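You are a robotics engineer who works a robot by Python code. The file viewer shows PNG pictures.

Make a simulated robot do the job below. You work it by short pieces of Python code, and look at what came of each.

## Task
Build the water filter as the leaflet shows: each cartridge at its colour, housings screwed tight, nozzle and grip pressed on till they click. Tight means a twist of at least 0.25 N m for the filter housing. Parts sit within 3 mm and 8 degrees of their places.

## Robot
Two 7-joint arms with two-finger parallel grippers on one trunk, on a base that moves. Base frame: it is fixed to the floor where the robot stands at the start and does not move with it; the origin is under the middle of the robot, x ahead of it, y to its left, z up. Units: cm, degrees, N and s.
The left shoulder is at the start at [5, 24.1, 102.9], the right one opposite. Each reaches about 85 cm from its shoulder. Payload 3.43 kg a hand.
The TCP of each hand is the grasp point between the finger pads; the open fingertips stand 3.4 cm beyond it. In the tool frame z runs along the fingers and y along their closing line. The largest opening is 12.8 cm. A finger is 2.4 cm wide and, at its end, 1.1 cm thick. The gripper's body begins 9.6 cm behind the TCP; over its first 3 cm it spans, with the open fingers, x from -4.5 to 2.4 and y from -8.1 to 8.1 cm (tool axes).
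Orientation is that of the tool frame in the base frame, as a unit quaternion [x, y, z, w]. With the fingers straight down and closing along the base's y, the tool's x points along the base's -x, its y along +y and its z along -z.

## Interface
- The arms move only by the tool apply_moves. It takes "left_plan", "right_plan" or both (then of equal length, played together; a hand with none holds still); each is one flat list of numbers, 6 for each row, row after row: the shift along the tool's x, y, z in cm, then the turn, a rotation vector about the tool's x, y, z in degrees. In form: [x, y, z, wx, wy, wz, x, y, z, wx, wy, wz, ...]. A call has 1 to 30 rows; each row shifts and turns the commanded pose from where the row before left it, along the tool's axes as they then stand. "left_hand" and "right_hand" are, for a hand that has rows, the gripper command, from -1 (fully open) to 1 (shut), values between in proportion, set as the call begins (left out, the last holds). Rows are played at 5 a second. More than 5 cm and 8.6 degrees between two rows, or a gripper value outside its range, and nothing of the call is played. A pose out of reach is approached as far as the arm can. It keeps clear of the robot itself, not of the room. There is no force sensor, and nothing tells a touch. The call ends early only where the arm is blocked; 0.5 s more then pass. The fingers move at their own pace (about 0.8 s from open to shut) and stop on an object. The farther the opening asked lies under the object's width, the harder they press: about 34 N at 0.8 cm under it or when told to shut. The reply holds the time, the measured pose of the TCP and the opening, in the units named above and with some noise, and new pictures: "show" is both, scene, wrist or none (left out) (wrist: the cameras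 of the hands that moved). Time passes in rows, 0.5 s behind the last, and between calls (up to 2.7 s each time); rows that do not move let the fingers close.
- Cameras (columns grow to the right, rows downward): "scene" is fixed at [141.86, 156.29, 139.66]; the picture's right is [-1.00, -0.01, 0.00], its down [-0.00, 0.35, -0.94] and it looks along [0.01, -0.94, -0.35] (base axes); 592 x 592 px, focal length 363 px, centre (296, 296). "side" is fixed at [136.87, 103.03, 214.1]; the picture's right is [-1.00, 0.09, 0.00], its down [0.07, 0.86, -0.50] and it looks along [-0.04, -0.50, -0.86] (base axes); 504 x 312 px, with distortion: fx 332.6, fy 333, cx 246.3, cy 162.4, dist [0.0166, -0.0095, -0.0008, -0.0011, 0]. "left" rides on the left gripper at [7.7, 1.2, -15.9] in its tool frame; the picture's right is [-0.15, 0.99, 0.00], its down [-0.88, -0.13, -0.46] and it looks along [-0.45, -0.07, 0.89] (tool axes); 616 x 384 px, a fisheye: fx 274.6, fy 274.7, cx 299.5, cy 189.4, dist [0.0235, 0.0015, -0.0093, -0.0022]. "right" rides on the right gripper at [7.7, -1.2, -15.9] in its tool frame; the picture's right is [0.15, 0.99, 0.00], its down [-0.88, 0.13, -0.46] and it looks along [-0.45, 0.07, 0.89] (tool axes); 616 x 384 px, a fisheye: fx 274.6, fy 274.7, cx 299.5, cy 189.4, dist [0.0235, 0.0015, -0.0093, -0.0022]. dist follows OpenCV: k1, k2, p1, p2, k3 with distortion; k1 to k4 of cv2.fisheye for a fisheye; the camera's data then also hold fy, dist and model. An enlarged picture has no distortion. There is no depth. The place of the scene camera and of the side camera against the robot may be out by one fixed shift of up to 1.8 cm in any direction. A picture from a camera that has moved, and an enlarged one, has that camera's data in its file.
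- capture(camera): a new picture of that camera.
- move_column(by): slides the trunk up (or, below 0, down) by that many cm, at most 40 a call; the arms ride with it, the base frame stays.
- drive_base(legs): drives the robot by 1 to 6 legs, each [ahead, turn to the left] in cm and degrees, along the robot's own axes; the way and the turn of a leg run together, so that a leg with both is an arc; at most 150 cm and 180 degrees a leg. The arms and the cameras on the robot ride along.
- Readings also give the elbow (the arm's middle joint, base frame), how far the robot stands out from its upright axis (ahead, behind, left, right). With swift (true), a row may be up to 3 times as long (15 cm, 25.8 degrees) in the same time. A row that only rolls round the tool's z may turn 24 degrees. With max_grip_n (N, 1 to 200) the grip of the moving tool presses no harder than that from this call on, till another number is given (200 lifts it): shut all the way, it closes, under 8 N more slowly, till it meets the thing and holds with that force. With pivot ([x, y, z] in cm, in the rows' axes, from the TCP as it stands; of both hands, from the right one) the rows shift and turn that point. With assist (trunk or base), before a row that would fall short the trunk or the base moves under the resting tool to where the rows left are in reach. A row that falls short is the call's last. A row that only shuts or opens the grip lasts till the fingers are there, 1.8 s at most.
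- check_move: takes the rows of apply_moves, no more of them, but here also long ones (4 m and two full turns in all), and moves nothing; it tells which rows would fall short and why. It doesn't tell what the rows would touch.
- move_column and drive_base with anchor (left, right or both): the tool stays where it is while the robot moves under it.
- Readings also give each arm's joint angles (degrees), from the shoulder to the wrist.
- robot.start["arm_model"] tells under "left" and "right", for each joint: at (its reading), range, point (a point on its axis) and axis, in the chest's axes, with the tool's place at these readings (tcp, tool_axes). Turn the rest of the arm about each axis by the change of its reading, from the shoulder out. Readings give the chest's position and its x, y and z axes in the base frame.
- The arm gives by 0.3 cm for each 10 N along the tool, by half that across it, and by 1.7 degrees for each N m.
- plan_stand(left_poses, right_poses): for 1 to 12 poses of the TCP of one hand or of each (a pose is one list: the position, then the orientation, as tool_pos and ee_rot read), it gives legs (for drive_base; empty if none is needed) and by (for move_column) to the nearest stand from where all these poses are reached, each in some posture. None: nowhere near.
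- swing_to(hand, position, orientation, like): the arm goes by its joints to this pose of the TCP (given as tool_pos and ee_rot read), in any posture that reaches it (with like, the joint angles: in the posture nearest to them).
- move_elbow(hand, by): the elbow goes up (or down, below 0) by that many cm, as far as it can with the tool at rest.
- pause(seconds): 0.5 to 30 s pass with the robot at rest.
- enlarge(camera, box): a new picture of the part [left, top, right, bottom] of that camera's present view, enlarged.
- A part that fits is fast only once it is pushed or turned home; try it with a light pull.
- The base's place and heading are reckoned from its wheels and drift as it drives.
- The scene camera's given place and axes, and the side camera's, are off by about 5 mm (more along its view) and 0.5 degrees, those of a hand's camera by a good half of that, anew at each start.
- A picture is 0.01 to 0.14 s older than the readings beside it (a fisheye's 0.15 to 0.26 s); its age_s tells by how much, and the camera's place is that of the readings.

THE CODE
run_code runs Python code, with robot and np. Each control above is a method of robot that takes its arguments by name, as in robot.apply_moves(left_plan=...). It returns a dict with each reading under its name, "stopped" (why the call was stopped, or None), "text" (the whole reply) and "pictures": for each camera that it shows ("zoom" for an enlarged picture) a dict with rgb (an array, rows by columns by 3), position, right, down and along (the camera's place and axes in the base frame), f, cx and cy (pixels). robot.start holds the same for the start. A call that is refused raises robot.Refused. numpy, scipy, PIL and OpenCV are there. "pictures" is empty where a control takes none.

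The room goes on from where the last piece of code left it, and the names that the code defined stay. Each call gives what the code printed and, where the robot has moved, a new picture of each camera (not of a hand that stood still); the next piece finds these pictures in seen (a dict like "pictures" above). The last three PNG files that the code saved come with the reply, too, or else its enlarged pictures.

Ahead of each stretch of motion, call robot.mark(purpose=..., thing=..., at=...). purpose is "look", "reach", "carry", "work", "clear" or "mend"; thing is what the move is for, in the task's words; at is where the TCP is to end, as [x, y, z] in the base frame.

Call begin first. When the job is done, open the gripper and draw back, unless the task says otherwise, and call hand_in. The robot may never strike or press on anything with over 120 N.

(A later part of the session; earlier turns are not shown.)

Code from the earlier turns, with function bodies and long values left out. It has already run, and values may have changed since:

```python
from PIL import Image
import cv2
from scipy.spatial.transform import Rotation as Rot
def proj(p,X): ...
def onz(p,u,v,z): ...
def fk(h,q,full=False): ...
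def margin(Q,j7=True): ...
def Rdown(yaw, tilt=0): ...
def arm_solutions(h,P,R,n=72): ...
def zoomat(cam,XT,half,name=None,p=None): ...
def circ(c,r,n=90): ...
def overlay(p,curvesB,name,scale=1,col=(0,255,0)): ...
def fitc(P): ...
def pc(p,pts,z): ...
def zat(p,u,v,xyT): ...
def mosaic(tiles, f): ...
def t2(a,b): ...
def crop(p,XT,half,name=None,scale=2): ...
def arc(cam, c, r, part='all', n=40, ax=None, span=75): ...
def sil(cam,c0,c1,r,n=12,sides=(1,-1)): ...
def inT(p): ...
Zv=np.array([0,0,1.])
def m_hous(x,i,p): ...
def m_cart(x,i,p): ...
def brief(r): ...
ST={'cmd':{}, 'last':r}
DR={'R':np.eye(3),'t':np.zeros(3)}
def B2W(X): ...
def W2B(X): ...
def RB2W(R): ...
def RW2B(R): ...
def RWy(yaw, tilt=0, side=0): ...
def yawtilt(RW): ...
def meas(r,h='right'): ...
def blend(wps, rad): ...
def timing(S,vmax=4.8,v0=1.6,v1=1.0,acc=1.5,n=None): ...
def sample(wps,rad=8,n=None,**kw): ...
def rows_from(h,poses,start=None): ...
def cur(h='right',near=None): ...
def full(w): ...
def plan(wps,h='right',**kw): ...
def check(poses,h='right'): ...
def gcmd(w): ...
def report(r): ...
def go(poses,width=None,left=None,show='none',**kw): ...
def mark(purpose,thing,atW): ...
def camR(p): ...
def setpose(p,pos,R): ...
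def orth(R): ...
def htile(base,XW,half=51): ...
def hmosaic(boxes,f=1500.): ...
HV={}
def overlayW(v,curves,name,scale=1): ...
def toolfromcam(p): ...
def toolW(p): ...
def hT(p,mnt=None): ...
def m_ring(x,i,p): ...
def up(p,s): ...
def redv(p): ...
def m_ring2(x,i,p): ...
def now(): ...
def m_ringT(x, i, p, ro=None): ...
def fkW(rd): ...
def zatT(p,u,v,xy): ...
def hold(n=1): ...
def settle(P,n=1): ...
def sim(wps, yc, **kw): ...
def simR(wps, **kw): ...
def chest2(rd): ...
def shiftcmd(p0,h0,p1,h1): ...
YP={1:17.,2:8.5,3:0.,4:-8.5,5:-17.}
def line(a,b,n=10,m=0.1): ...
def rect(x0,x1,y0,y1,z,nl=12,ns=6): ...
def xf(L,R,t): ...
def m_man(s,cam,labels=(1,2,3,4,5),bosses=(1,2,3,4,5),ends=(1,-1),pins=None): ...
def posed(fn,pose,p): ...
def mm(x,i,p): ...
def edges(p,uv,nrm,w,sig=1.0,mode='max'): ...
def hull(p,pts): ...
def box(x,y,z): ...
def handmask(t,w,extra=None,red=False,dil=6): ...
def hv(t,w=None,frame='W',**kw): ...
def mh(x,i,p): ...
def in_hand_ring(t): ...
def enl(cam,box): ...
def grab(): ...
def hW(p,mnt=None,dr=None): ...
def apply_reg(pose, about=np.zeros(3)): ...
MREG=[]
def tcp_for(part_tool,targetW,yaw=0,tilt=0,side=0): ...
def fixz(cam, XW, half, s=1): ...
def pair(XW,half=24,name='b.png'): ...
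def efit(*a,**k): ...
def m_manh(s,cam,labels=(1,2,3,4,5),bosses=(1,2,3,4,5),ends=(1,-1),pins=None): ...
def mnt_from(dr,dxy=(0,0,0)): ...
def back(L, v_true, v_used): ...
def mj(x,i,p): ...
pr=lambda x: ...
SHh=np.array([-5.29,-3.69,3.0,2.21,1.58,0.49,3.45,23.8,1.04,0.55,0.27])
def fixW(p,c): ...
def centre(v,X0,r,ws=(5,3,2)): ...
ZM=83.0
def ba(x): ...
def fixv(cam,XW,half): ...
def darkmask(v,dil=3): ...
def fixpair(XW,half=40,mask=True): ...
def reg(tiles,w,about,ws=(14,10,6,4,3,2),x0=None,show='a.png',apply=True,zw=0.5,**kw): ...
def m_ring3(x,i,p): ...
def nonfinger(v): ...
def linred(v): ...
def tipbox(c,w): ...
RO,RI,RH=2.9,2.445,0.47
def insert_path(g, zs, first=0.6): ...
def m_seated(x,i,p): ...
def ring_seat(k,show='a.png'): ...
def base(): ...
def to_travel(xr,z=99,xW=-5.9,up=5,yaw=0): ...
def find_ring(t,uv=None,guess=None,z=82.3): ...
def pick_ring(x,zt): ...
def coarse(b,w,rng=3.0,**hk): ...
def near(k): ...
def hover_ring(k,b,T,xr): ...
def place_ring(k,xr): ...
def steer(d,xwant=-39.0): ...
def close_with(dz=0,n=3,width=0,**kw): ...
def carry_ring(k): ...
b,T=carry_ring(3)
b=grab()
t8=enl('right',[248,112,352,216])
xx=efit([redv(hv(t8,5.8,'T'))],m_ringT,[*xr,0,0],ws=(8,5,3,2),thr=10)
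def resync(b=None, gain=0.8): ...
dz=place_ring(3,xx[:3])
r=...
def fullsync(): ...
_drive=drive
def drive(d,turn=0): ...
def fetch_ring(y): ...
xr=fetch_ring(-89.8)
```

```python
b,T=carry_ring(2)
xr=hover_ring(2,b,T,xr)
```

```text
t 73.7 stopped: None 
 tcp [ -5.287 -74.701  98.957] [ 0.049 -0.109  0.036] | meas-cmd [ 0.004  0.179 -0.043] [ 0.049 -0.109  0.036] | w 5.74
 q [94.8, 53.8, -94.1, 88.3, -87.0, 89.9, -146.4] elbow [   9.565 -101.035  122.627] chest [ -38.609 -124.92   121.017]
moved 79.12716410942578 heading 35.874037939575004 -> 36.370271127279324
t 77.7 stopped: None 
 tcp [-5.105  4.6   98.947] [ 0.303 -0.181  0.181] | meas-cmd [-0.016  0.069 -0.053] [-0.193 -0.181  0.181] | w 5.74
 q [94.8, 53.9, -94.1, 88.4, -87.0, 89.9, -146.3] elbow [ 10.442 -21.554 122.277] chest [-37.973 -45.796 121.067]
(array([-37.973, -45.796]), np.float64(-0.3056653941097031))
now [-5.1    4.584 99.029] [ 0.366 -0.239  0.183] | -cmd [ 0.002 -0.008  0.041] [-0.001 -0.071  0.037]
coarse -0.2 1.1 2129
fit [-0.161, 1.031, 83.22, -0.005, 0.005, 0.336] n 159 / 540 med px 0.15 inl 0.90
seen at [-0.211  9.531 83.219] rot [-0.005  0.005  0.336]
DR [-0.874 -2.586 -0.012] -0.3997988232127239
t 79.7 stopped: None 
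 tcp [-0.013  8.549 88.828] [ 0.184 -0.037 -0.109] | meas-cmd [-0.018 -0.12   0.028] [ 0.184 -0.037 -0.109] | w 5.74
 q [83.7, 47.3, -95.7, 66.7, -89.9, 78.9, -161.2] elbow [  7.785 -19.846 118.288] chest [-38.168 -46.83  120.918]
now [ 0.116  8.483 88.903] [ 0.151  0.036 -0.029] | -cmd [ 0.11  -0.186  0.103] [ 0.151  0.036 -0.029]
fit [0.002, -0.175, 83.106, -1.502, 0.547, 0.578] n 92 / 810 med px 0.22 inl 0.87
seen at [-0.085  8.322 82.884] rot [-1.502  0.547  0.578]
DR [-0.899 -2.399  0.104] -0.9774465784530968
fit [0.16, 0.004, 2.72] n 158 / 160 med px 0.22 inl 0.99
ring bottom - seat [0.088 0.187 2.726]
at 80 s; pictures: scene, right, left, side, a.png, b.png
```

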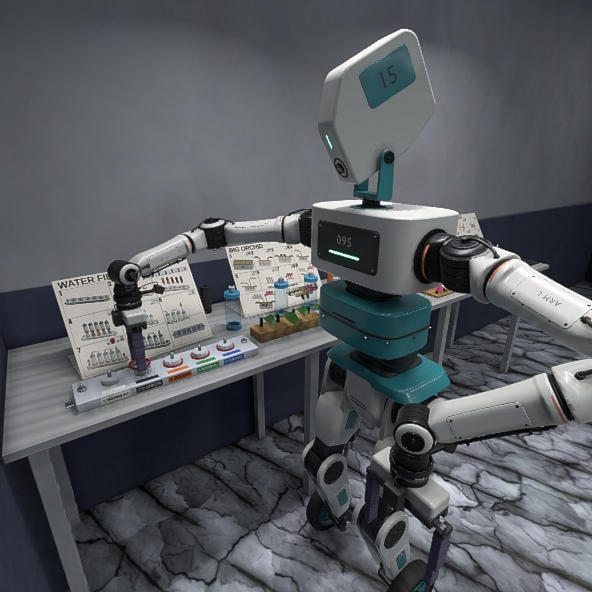

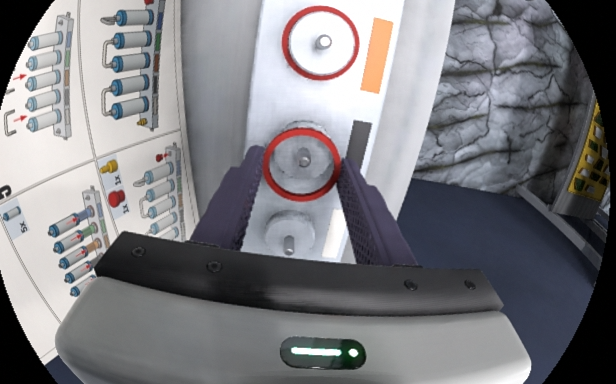

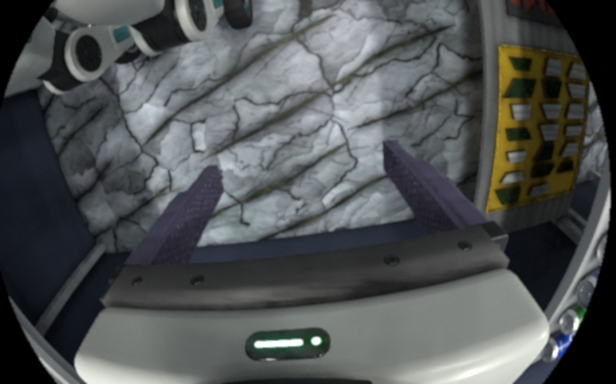

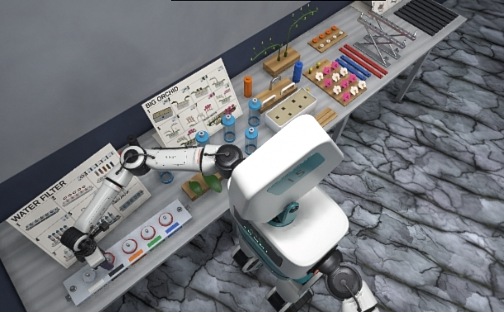

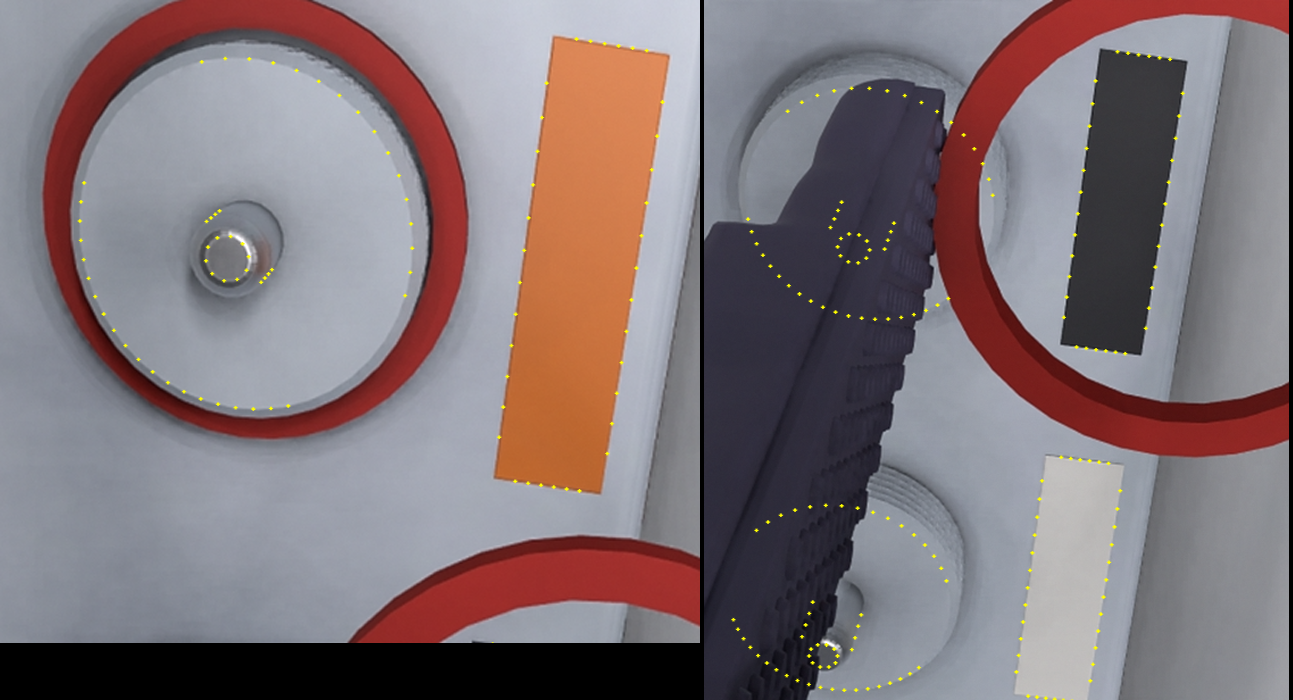

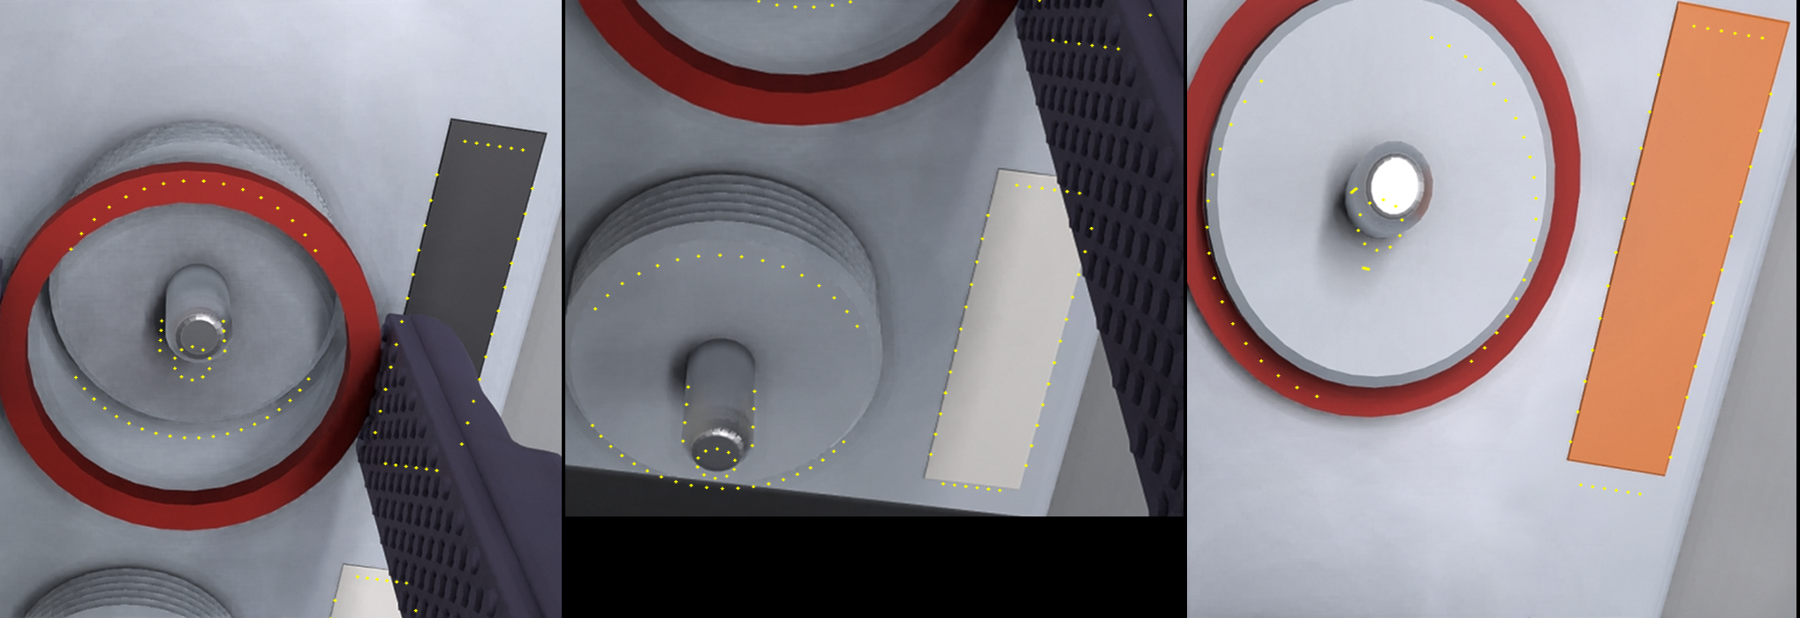

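```python
def undo_reg():
    m=MREG.pop(); DR['R']=m[2]['R']; DR['t']=m[2]['t']; return m[0]
T=undo_reg(); b=grab()
reg(T,5.8,[0,8.5,0],x0=coarse(b,5.8,red=True),red=True,labels=near(2),bosses=near(2),ends=(),ws=(14,8,5,3,2),show='b.png')
c=cur(); print('ring bottom - seat',c[:3]+RWy(*c[3:])@(xr+[0,0,RH])-[0,8.5,ZM])
def hover_ring(k,b,T,xr):
    reg(T,5.8,[0,YP[k],0],x0=coarse(b,5.8,red=True),red=True,labels=near(k),bosses=near(k),ends=(),ws=(12,8,5,3,2),show=None)
    g=tcp_for(xr,[0,YP[k],0]); g[2]=ZM+3.4+2.4
    P=settle(plan([g+[0,0,4.5,0,0,0],g],rad=4.5,v1=0.4,acc=1.3))
    mark('carry','O-ring',g-[0,0,2.3,0,0,0]); r=go(P)
    b,t,R=now()
    T=[htile(b,[-1,YP[k],ZM+1],60),htile(b,[-2,YP[k]+8,ZM],51),htile(b,[-2,YP[k]-7.5,ZM],51)]
    reg(T,5.8,[0,YP[k],0],x0=coarse(b,5.8,red=True),red=True,labels=near(k),bosses=near(k),ends=(),ws=(14,8,5,3,2),show='b.png')
    xr=in_hand_ring(T[0])
    c=cur(); print('ring bottom - seat',c[:3]+RWy(*c[3:])@(xr+[0,0,RH])-[0,YP[k],ZM])
    return xr
```

```text
coarse -0.1 -0.4 1361
fit [-0.071, -0.517, 82.897, 0.005, 0.088, 0.125] n 179 / 810 med px 0.33 inl 0.88
seen at [-0.089  7.983 82.898] rot [0.005 0.088 0.125]
DR [-0.808 -2.068  0.091] -0.5251832939039396
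ring bottom - seat [0.092 0.526 2.712]
at 80 s; pictures: b.png
```

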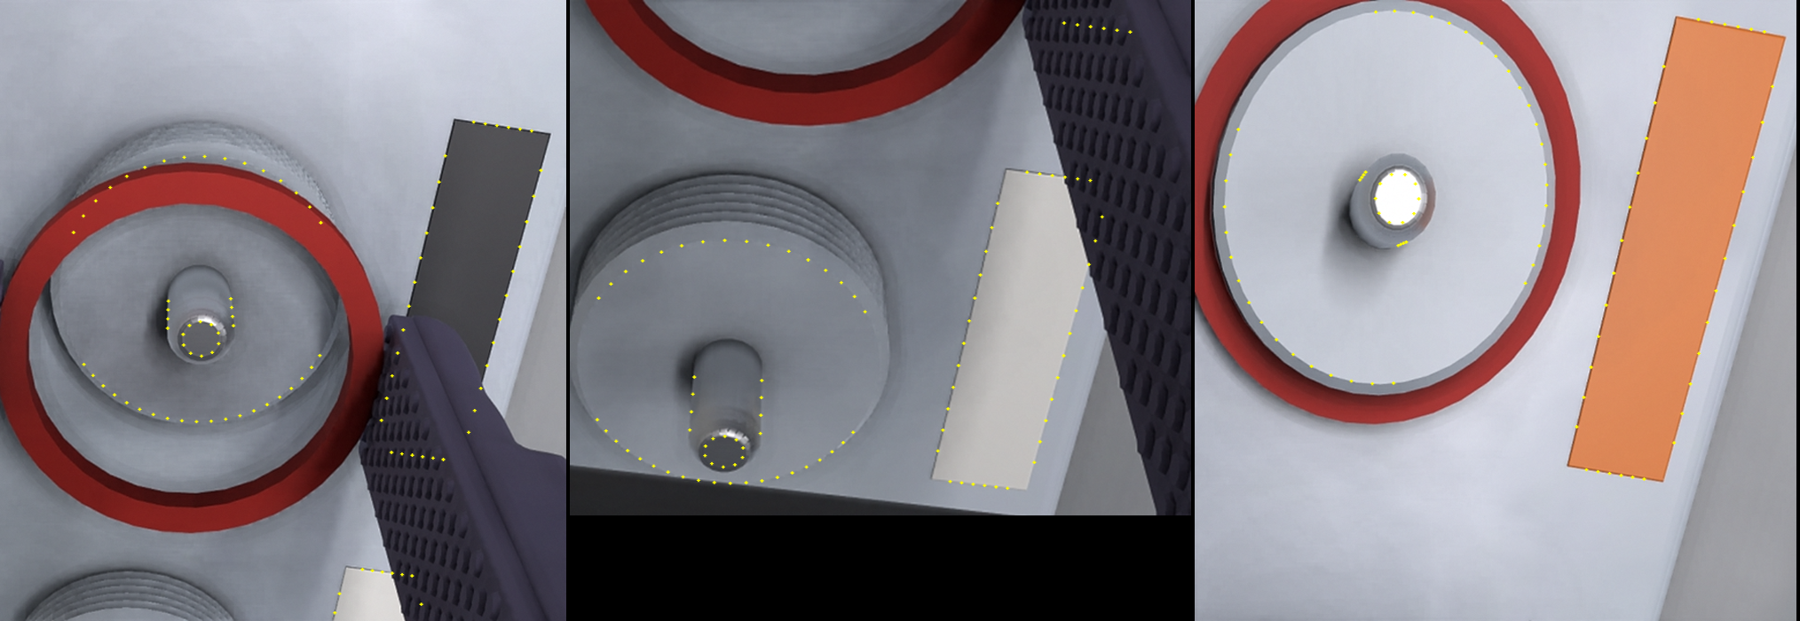

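```python
def place_ring(k,xr):
    g=tcp_for(xr,[0,YP[k],0]); g[2]=ZM+3.4+0.12
    P=insert_path(g,[2.05,1.6,1.0,0.4,0.08,0],first=0.8)
    mark('carry','O-ring',g); r=go(P)
    dz=B2W(meas(r)[0])[2]-g[2]
    pair([0,YP[k],84],20)
    return dz
resync()
dz=place_ring(2,xr)
if dz<0.3:
    mark('clear','O-ring',[-5.9,base()[0][1]+36,99]); r=go(hold(1),width=7.0); ring_seat(2)
```

```text
t 81.1 stopped: None 
 tcp [ 0.112  8.613 86.631] [-0.159 -0.181 -0.181] | meas-cmd [ 0.107 -0.046  0.111] [-0.159 -0.181 -0.181] | w 5.74
 q [81.4, 47.1, -96.2, 66.8, -90.7, 76.5, -160.6] elbow [  7.701 -19.312 117.321] chest [-38.195 -46.258 121.021]
t 81.8 stopped: None 
 tcp [-0.066  8.66  86.491] [-0.05 -0.    0.  ] | meas-cmd [-0.07   0.    -0.029] [-0.05  0.    0.  ] | w 7.02
 q [81.2, 47.1, -96.1, 66.8, -90.6, 76.2, -160.6] elbow [  7.701 -19.312 117.321] chest [-38.191 -46.236 121.021]
fit [-0.009, 8.467, 83.442] n 104 / 192 med px 0.16 inl 0.93
ring 2 off [-0.009 -0.033 -0.028]
at 82 s; pictures: scene, right, side, b.png, a.png
```

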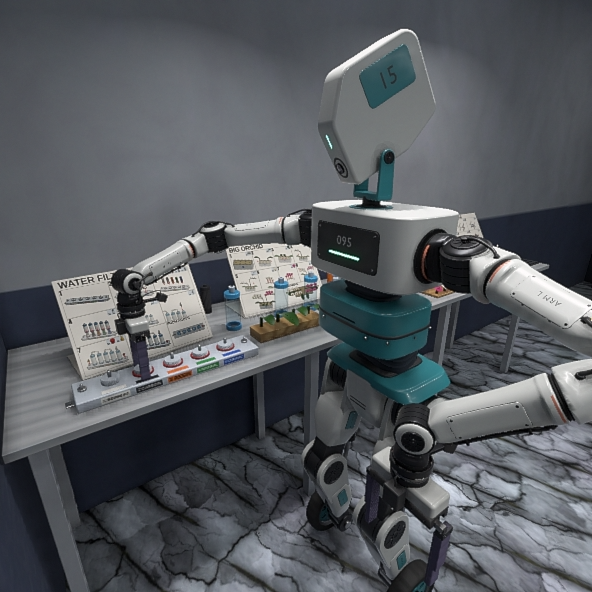

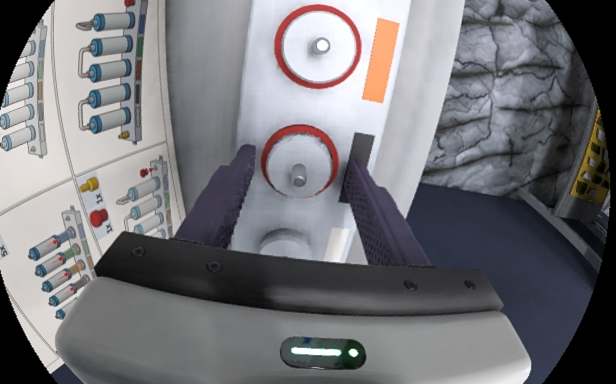

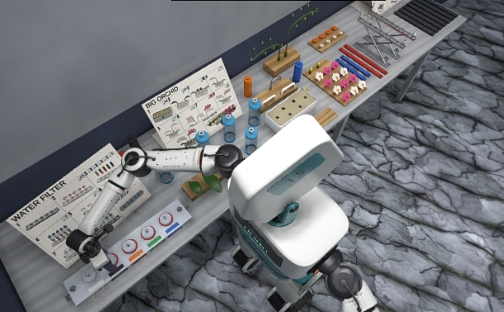

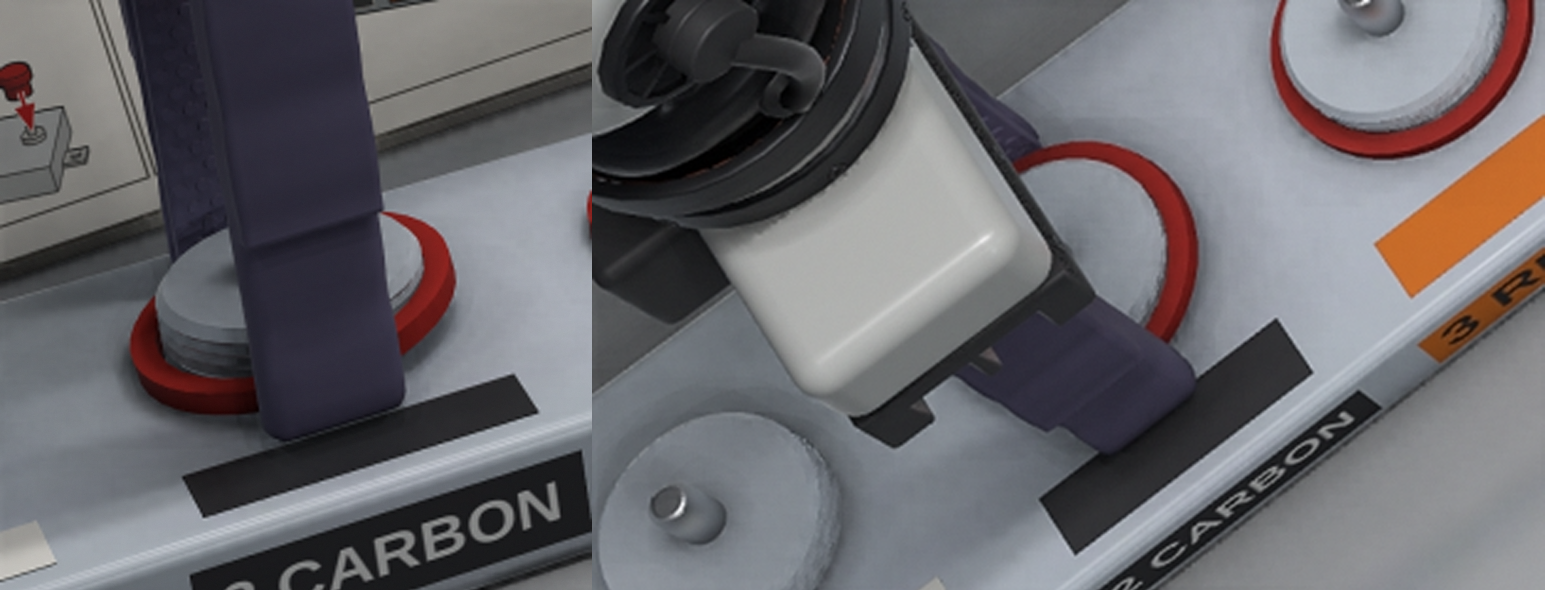

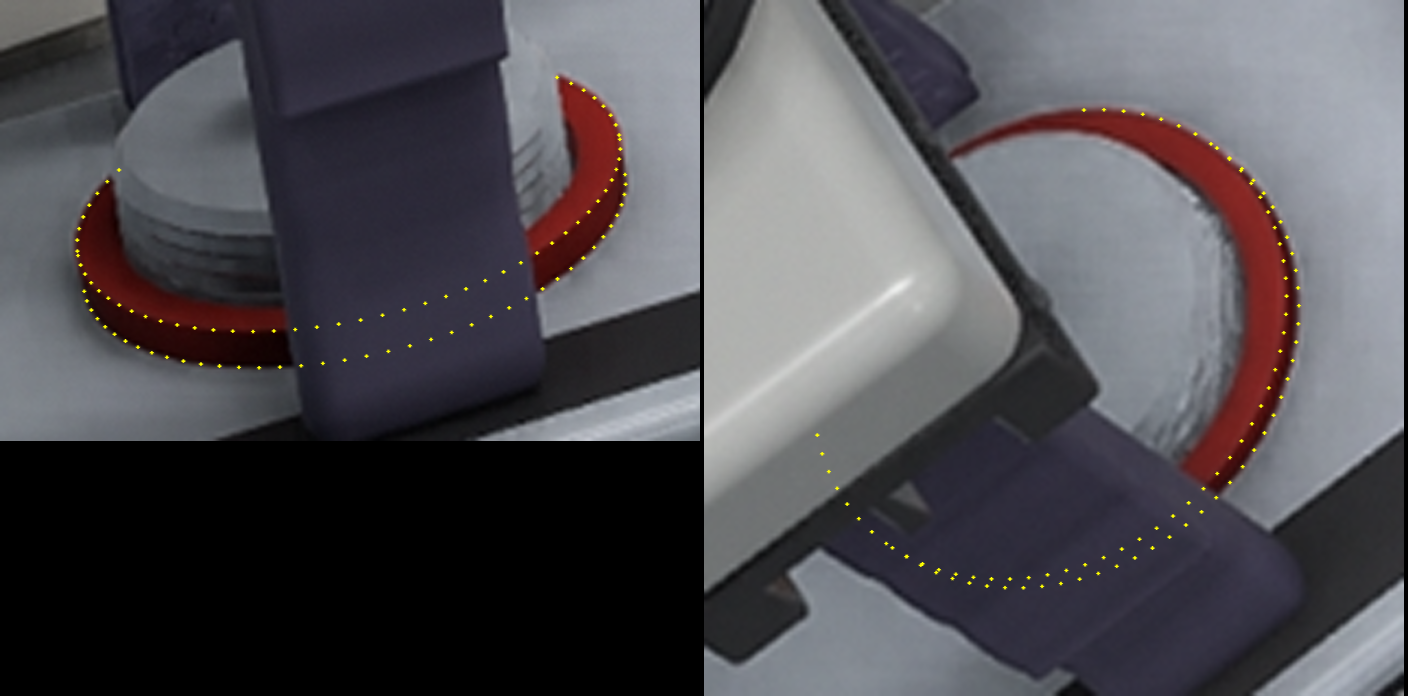

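```python
def fetch_ring(y):
    P=to_travel(36); mark('clear','O-ring',P[-1]); r=go(P)
    mark('reach','O-ring',[-5.8,y,85.1])
    d=(y+0.8-cur()[1])/1.02; r=drive(d,steer(d)); print(base())
    b,t,R=now(); t7=htile(b,[-6,y,82],60)
    x=find_ring(t7,guess=np.array([-6,y]))
    assert np.linalg.norm(x[:2]-[-5.8,y])<2.5
    xr=pick_ring(x,x[2]-0.1)
    assert abs(xr[0])<0.7 and abs(xr[1])<0.45 and 2.4<xr[2]<3.2
    r=go(hold(1),width=0,max_grip_n=20)
    t8=enl('right',[248,112,352,216]); xr=in_hand_ring(t8); Image.fromarray(t8['rgb']).save('a.png')
    xx=efit([redv(hv(t8,5.8,'T'))],m_ringT,[*xr,0,0],ws=(8,5,3,2),thr=10)
    return xx[:3]
xr=fetch_ring(-83.0)
```

```text
t 83.8 stopped: None 
 tcp [ -6.023 -10.286  99.211] [-0.05   0.181 -0.182] | meas-cmd [-0.123 -0.05   0.211] [-0.05   0.181 -0.182] | w 7.02
 q [94.8, 73.9, -91.6, 124.1, -87.4, 91.7, -130.5] elbow [ 15.633 -31.466 121.631] chest [-38.191 -46.236 120.991]
moved 71.05635087731427 heading 36.370271127279324 -> 35.27458915464765
t 87.7 stopped: None 
 tcp [ -6.834 -82.101  99.271] [-1.028 -0.036 -0.109] | meas-cmd [-0.335 -0.196  0.271] [ 0.067 -0.036 -0.109] | w 7.02
 q [94.8, 73.7, -91.5, 123.8, -87.2, 91.8, -130.6] elbow [  13.93  -103.596  121.841] chest [ -39.473 -117.281  120.931]
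(array([ -39.473, -117.281]), np.float64(-1.8628702705645601))
now [ -6.682 -82.007  99.278] [-1.202 -0.018 -0.008] | -cmd [0.076 0.047 0.004] [-0.091  0.003  0.039]
fit [-5.592, -83.165, 82.284] n 160 / 160 med px 0.12 inl 0.97
t 89.4 stopped: None 
 tcp [ -5.725 -83.154  84.951] [-0.05  -0.29  -0.144] | meas-cmd [-0.133  0.011 -0.034] [-0.05  -0.29  -0.144] | w 7.02
 q [76.7, 73.1, -100.4, 120.3, -105.4, 72.4, -131.9] elbow [  13.88  -103.496  118.241] chest [ -39.575 -117.317  120.881]
now [ -5.504 -83.268  84.966] [-0.095 -0.17  -0.102] | -cmd [ 0.088 -0.102 -0.018] [-0.095 -0.17  -0.102]
fit [0.05, -0.068, 2.871] n 158 / 160 med px 0.28 inl 0.96
t 90.8 stopped: None 
 tcp [ -5.709 -83.166  84.941] [-0.05  -0.29  -0.144] | meas-cmd [-0.117 -0.001 -0.044] [-0.05  -0.29  -0.144] | w 5.73
 q [76.7, 73.2, -100.4, 120.3, -105.5, 72.4, -131.9] elbow [  14.075 -103.869  118.091] chest [ -39.569 -117.309  120.881]
fit [0.071, 0.005, 2.647] n 154 / 160 med px 0.30 inl 0.94
fit [0.07, 0.005, 2.651, 0.001, -0.001] n 153 / 160 med px 0.29 inl 0.95
at 91 s; pictures: scene, right, left, side, a.png
```

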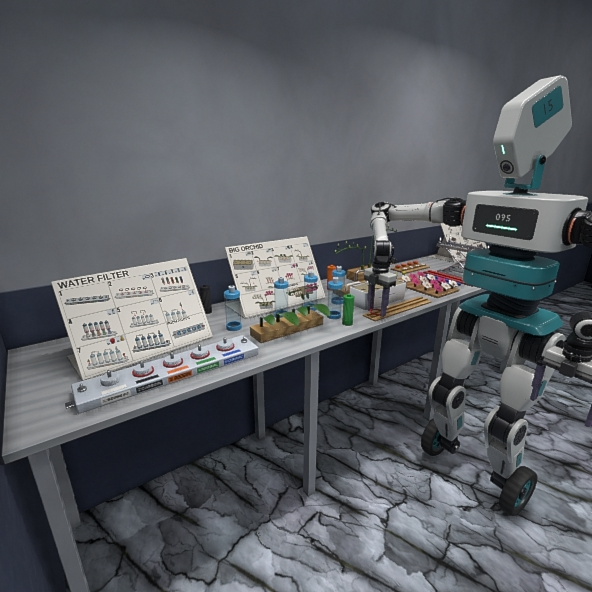

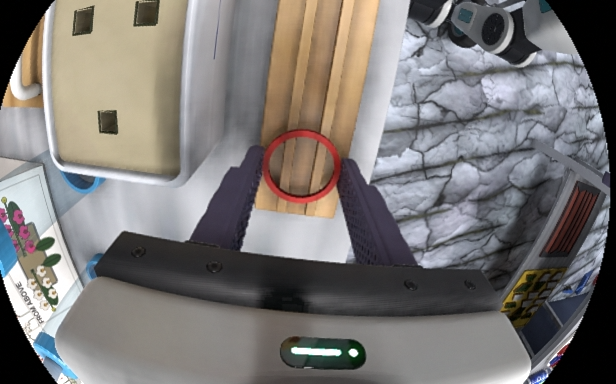

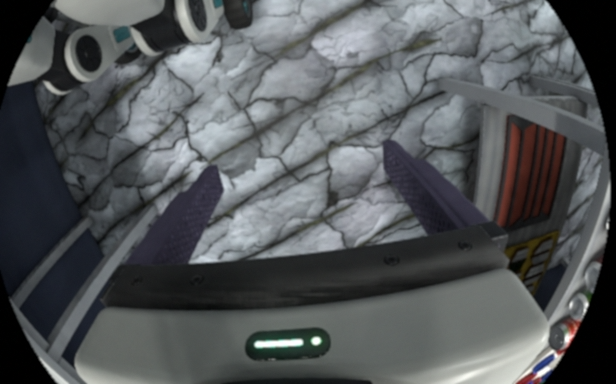

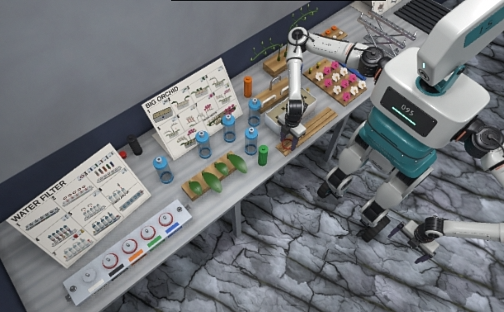

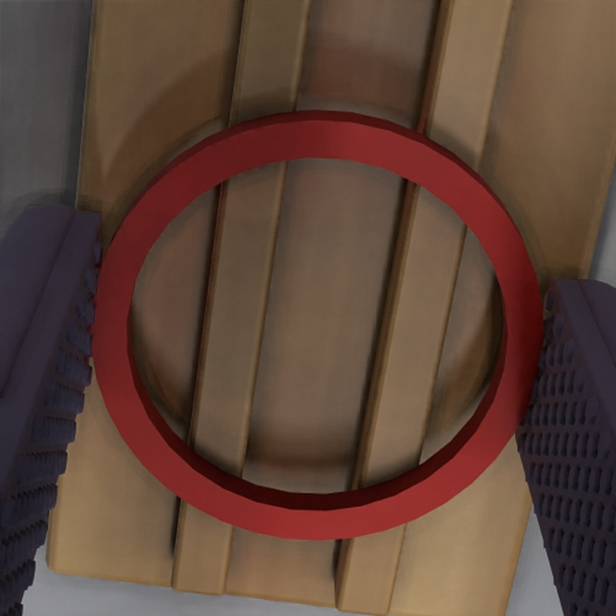

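```python
b,T=carry_ring(1)
xr=hover_ring(1,b,T,xr)
```

```text
t 93.0 stopped: None 
 tcp [ -5.579 -67.309  98.771] [-0.05 -0.    0.  ] | meas-cmd [ 0.013 -0.    -0.229] [-0.05  0.    0.  ] | w 5.73
 q [92.8, 52.9, -91.6, 87.4, -88.4, 90.8, -147.4] elbow [  8.763 -93.838 121.931] chest [ -39.561 -117.315  120.931]
moved 78.23286841219615 heading 35.27458915464765 -> 36.432175161073005
t 97.2 stopped: None 
 tcp [-4.964 11.667 98.761] [ 1.145 -0.108  0.038] | meas-cmd [-0.024  0.085 -0.239] [-0.012 -0.108  0.038] | w 5.73
 q [92.8, 52.9, -91.5, 87.2, -88.3, 90.8, -147.5] elbow [  9.942 -14.085 122.081] chest [-37.892 -39.1   120.991]
(array([-37.892, -39.1  ]), np.float64(-0.7052842641392125))
now [-4.793 11.656 98.862] [ 1.055 -0.05  -0.086] | -cmd [ 0.085 -0.005  0.051] [-0.056  0.013 -0.067]
coarse -0.2 -0.2 1271
fit [-0.184, -0.223, 83.079, 0.001, -0.001, 0.169] n 116 / 360 med px 0.18 inl 0.88
seen at [-0.234 16.777 83.08 ] rot [ 0.001 -0.001  0.169]
DR [-0.629 -1.843  0.011] -0.6939342843725942
t 99.1 stopped: None 
 tcp [-0.029 17.086 88.881] [ 0.035 -0.     0.   ] | meas-cmd [-0.034  0.017  0.081] [0.035 0.    0.   ] | w 5.73
 q [82.4, 45.5, -93.2, 64.8, -91.2, 79.9, -161.5] elbow [  7.315 -11.504 117.631] chest [-37.819 -38.729 120.911]
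now [ 0.018 17.179 88.949] [ 0.106  0.059 -0.014] | -cmd [0.014 0.109 0.149] [ 0.106  0.059 -0.014]
coarse 2.1 0.8 238
fit [1.852, 0.985, 82.517, -0.001, 0.001, -0.905] n 28 / 540 med px 0.41 inl 0.71
seen at [ 2.12  17.982 82.517] rot [-0.001  0.001 -0.905]
DR [-2.436 -2.866  0.494] 0.21104502363653624
fit [0.065, 0.009, 2.645] n 158 / 160 med px 0.26 inl 0.97
ring bottom - seat [-2.109 -1.011  3.168]
at 99 s; pictures: scene, right, left, side, b.png
```

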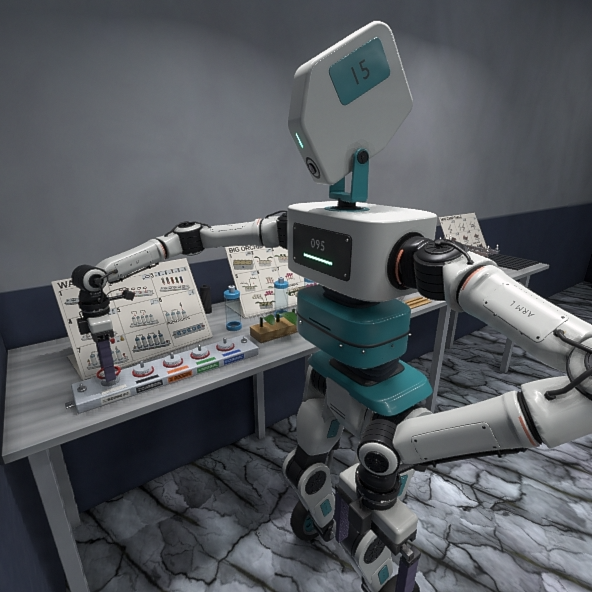

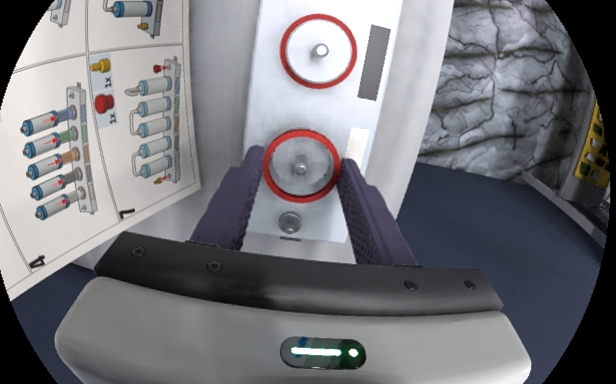

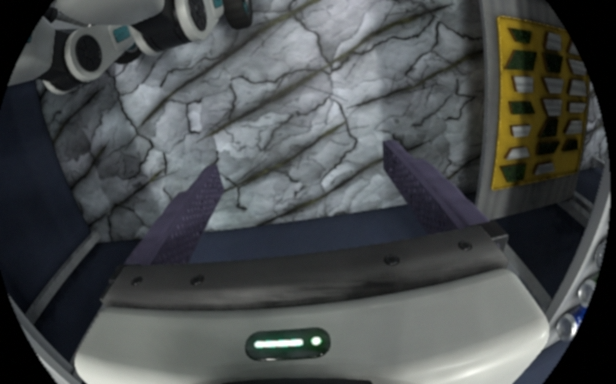

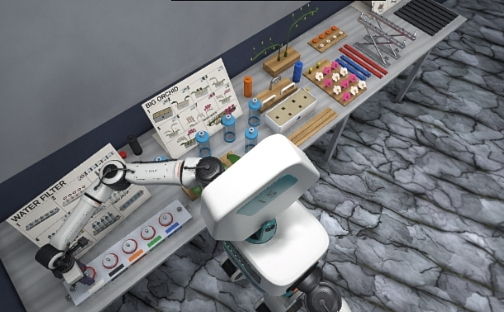

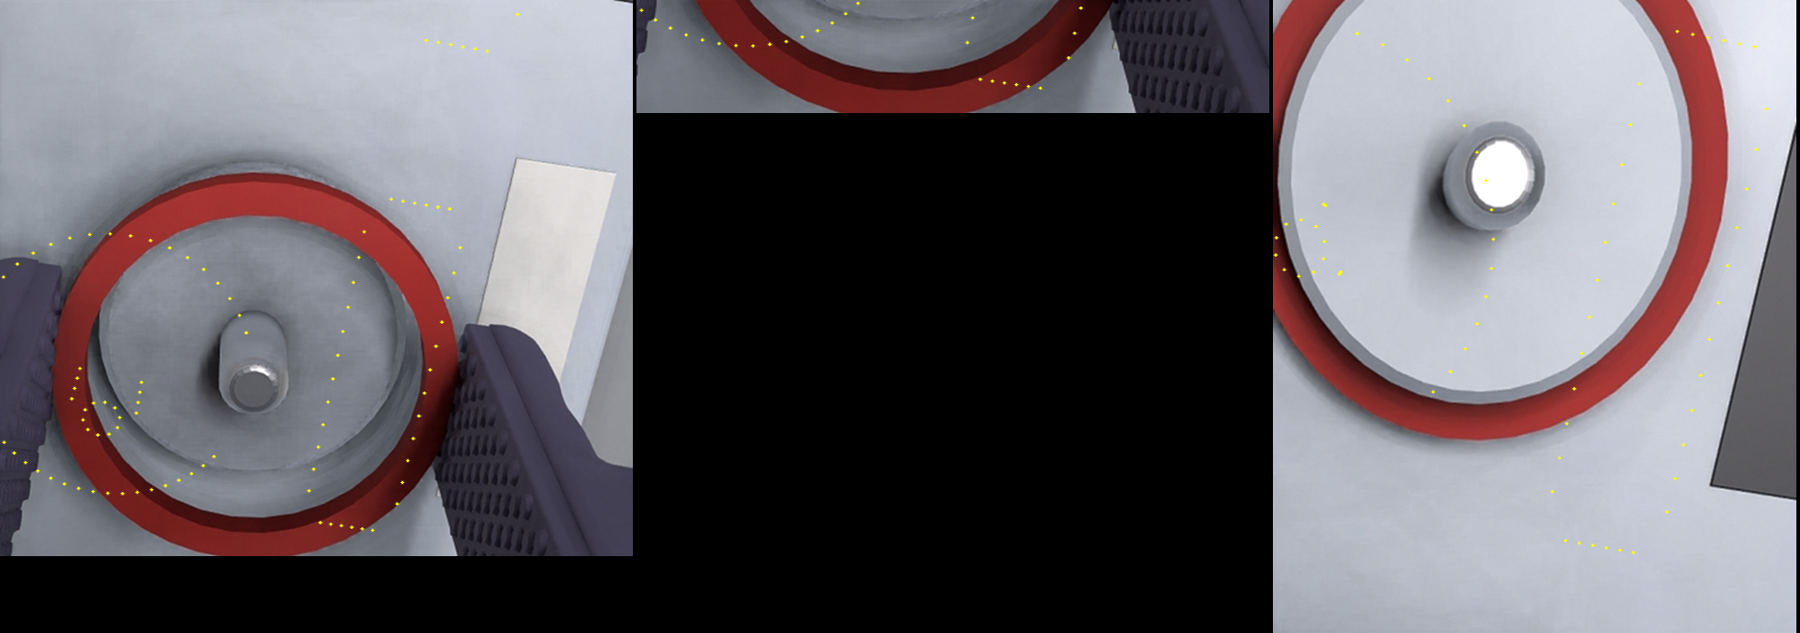

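```python
def gridfit(views,model,x0,dirs,rngs,step=0.08,sig=2.0,cap=4.0):
    # exhaustive search over shifts of x0 along dirs, scoring edge strength across the model's curves
    x0=np.array(x0,float); G=np.stack(np.meshgrid(*[np.arange(-r,r+1e-6,step) for r in rngs],indexing='ij'),-1).reshape(-1,len(rngs))
    sc=np.zeros(len(G))
    for i,p in enumerate(views):
        im=cv2.GaussianBlur(p['rgb'].astype(np.float32),(0,0),sig); gx=cv2.Sobel(im,cv2.CV_32F,1,0)/8; gy=cv2.Sobel(im,cv2.CV_32F,0,1)/8
        H,Wd=im.shape[:2]
        def PT(x):
            L=model(x,i,p); return np.vstack([l[0] for l in L]),np.vstack([l[1] for l in L])
        P,T=PT(x0); D=[(PT(x0+0.05*np.array(d))[0]-P)/0.05 for d in dirs]
        uv=proj(p,P); t=proj(p,P+0.01*T)-uv; t/=np.linalg.norm(t,axis=1)[:,None]+1e-12; n=np.c_[t[:,1],-t[:,0]]
        keep=(uv[:,0]>-200)&(uv[:,0]<Wd+200)&(uv[:,1]>-200)&(uv[:,1]<H+200)
        if not keep.any(): continue
        P=P[keep]; n=n[keep]; D=[d[keep] for d in D]
        Q=P[None]+sum(G[:,j,None,None]*D[j][None] for j in range(len(D)))
        U=proj(p,Q.reshape(-1,3)).reshape(len(G),-1,2); u=U[...,0].astype(int); v=U[...,1].astype(int)
        ok=(u>2)&(u<Wd-2)&(v>2)&(v<H-2); u=np.clip(u,0,Wd-1); v=np.clip(v,0,H-1)
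        if p.get('mask') is not None: ok&=~p['mask'][v,u]
        gn=np.linalg.norm(gx[v,u]*n[None,:,0,None]+gy[v,u]*n[None,:,1,None],axis=2)
        gt=np.linalg.norm(-gx[v,u]*n[None,:,1,None]+gy[v,u]*n[None,:,0,None],axis=2)
        sc+=(np.clip(gn-1.5*gt,0,cap)*ok).sum(1)
    k=sc.argmax(); far=np.linalg.norm(G-G[k],axis=1)>0.45
    print('grid',G[k],'score %.0f next %.0f'%(sc[k],sc[far].max() if far.any() else 0))
    return x0+sum(G[k,j]*np.array(d) for j,d in enumerate(dirs))
def reg(tiles,w,about,rng=1.6,show='a.png',apply=True,zw=0.5,ws=(10,6,4,3,2),**kw):
    hk={k:kw.pop(k) for k in ('extra','red') if k in kw}
    vs=[hv(t,w,**hk) for t in tiles]
    mod=lambda x,i,p:posed(lambda cam:m_manh(SHh,cam,**kw),x,p)
    x0=gridfit(vs,mod,np.r_[0,0,ZM-0.05,0,0,0],np.eye(6)[:2],(rng,rng),step=0.07,sig=2.5)
    x=efit(vs,mod,x0,ws=ws,prior=lambda x:np.r_[x[3:5]*25,(x[2]-ZM)*zw],show=show,thr=1.5)
    Rf=Rot.from_rotvec(x[3:6],degrees=True).as_matrix(); print('seen at',Rf@np.array(about)+x[:3],'rot',x[3:6])
    MREG.append((tiles,x,dict(R=DR['R'].copy(),t=DR['t'].copy()),w,hk,kw))
    if apply: apply_reg(x,np.array(about,float))
    return x
T=undo_reg()
reg(T,5.8,[0,17,0],red=True,labels=near(1),bosses=near(1),ends=(),show='b.png')
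c=cur(); print('ring bottom - seat',c[:3]+RWy(*c[3:])@(xr+[0,0,RH])-[0,17,ZM])
```

```text
grid [0.01 0.01] score 505 next 217
fit [0.048, 0.02, 82.923, 0.005, 0.012, 0.103] n 146 / 540 med px 0.29 inl 0.90
seen at [ 0.018 17.02  82.924] rot [0.005 0.012 0.103]
DR [-0.681 -1.861  0.087] -0.7968622484838453
ring bottom - seat [-0.022 -0.015  2.761]
at 99 s; pictures: b.png
```

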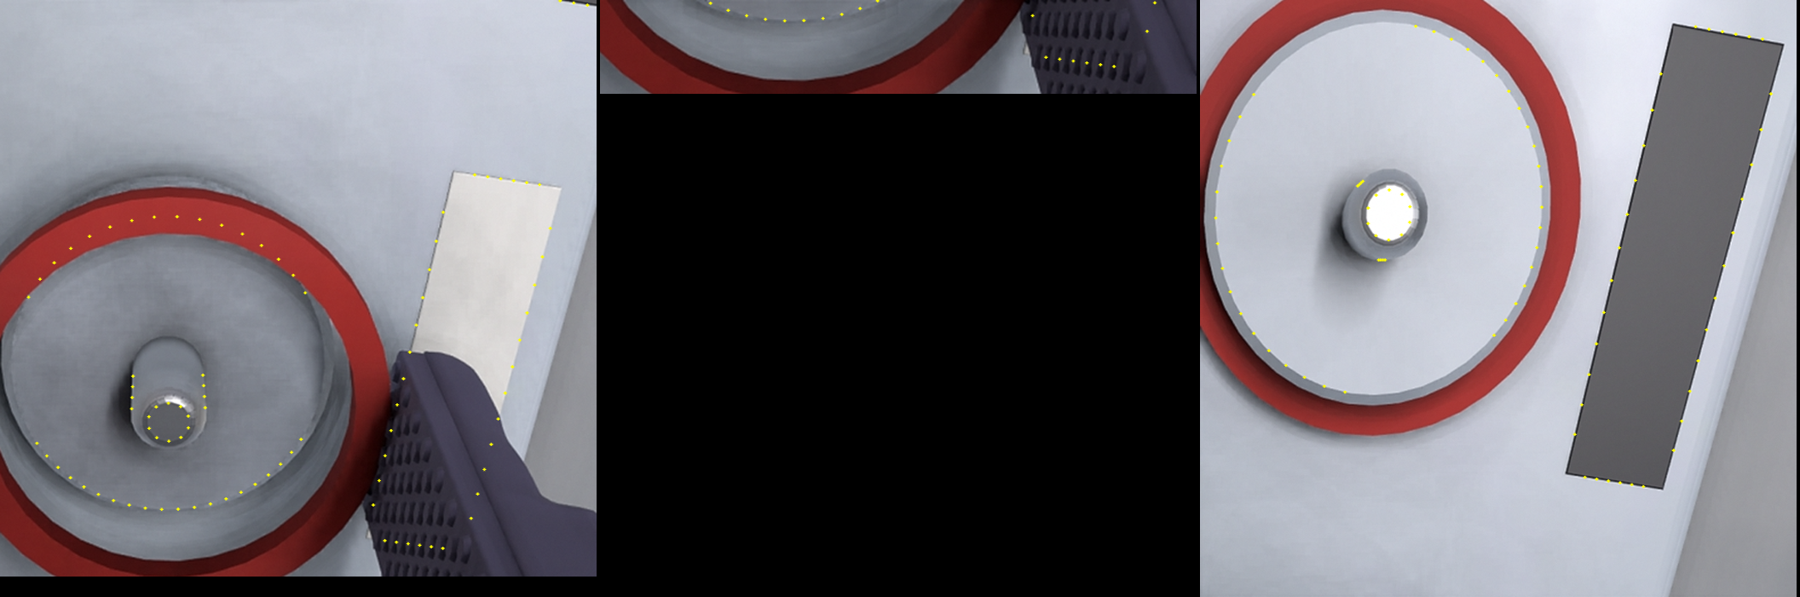

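```python
resync()
dz=place_ring(1,xr)
if dz<0.3:
    mark('clear','O-ring',[0,15,97]); r=go(hold(1),width=7.0); ring_seat(1)
# places of the black and white cartridges from the earlier hand view
def m_cart2(x,i,p):
    c=np.array(x[:3]); cam=p['position']
    return [arc(cam,c,CR,'near'),arc(cam,c+Zv*CH,CR,(-130,130)),arc(cam,c+Zv*CN,0.69,'all',20),sil(cam,c+Zv*2.5,c+Zv*9,CR-0.04)]
CR,CH,CN=2.1,11.5,12.3
t=HV[4]['tiles'][5]; t['cmdB']=toolfromcam(t)[0]
dr4=MREG[1][2]
v=hW(t,dr=dr4)
print('white',onz(v,1441-1232,368,92.3),'black',onz(v,1303-1232,48,92.3),'grip',onz(v,1588-1232,198,82.6))
print('leaflet foot',onz(v,1759-1232,275,80.1))
```

```text
t 101.1 stopped: None 
 tcp [-0.041 17.025 86.527] [-0.068 -0.     0.   ] | meas-cmd [-0.05  -0.04   0.007] [-0.068  0.     0.   ] | w 5.73
 q [79.9, 44.7, -93.5, 63.1, -91.7, 77.3, -162.2] elbow [  6.758 -11.352 116.847] chest [-37.937 -38.681 120.987]
t 101.9 stopped: None 
 tcp [ 0.037 17.078 86.457] [-0.068 -0.     0.   ] | meas-cmd [ 0.028  0.013 -0.063] [-0.068  0.     0.   ] | w 7.06
 q [79.9, 44.8, -93.5, 63.3, -91.7, 77.3, -162.0] elbow [  6.856 -11.389 116.687] chest [-37.937 -38.681 120.987]
fit [0.067, 16.935, 83.44] n 102 / 192 med px 0.29 inl 0.92
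ring 1 off [ 0.067 -0.065 -0.03 ]
white [ 38.758 -13.457  92.3  ] black [ 37.871 -26.173  92.3  ] grip [ 39.814 -19.851  82.6  ]
leaflet foot [ 33.663 -16.186  80.1  ]
at 102 s; pictures: scene, right, side, b.png, a.png
```

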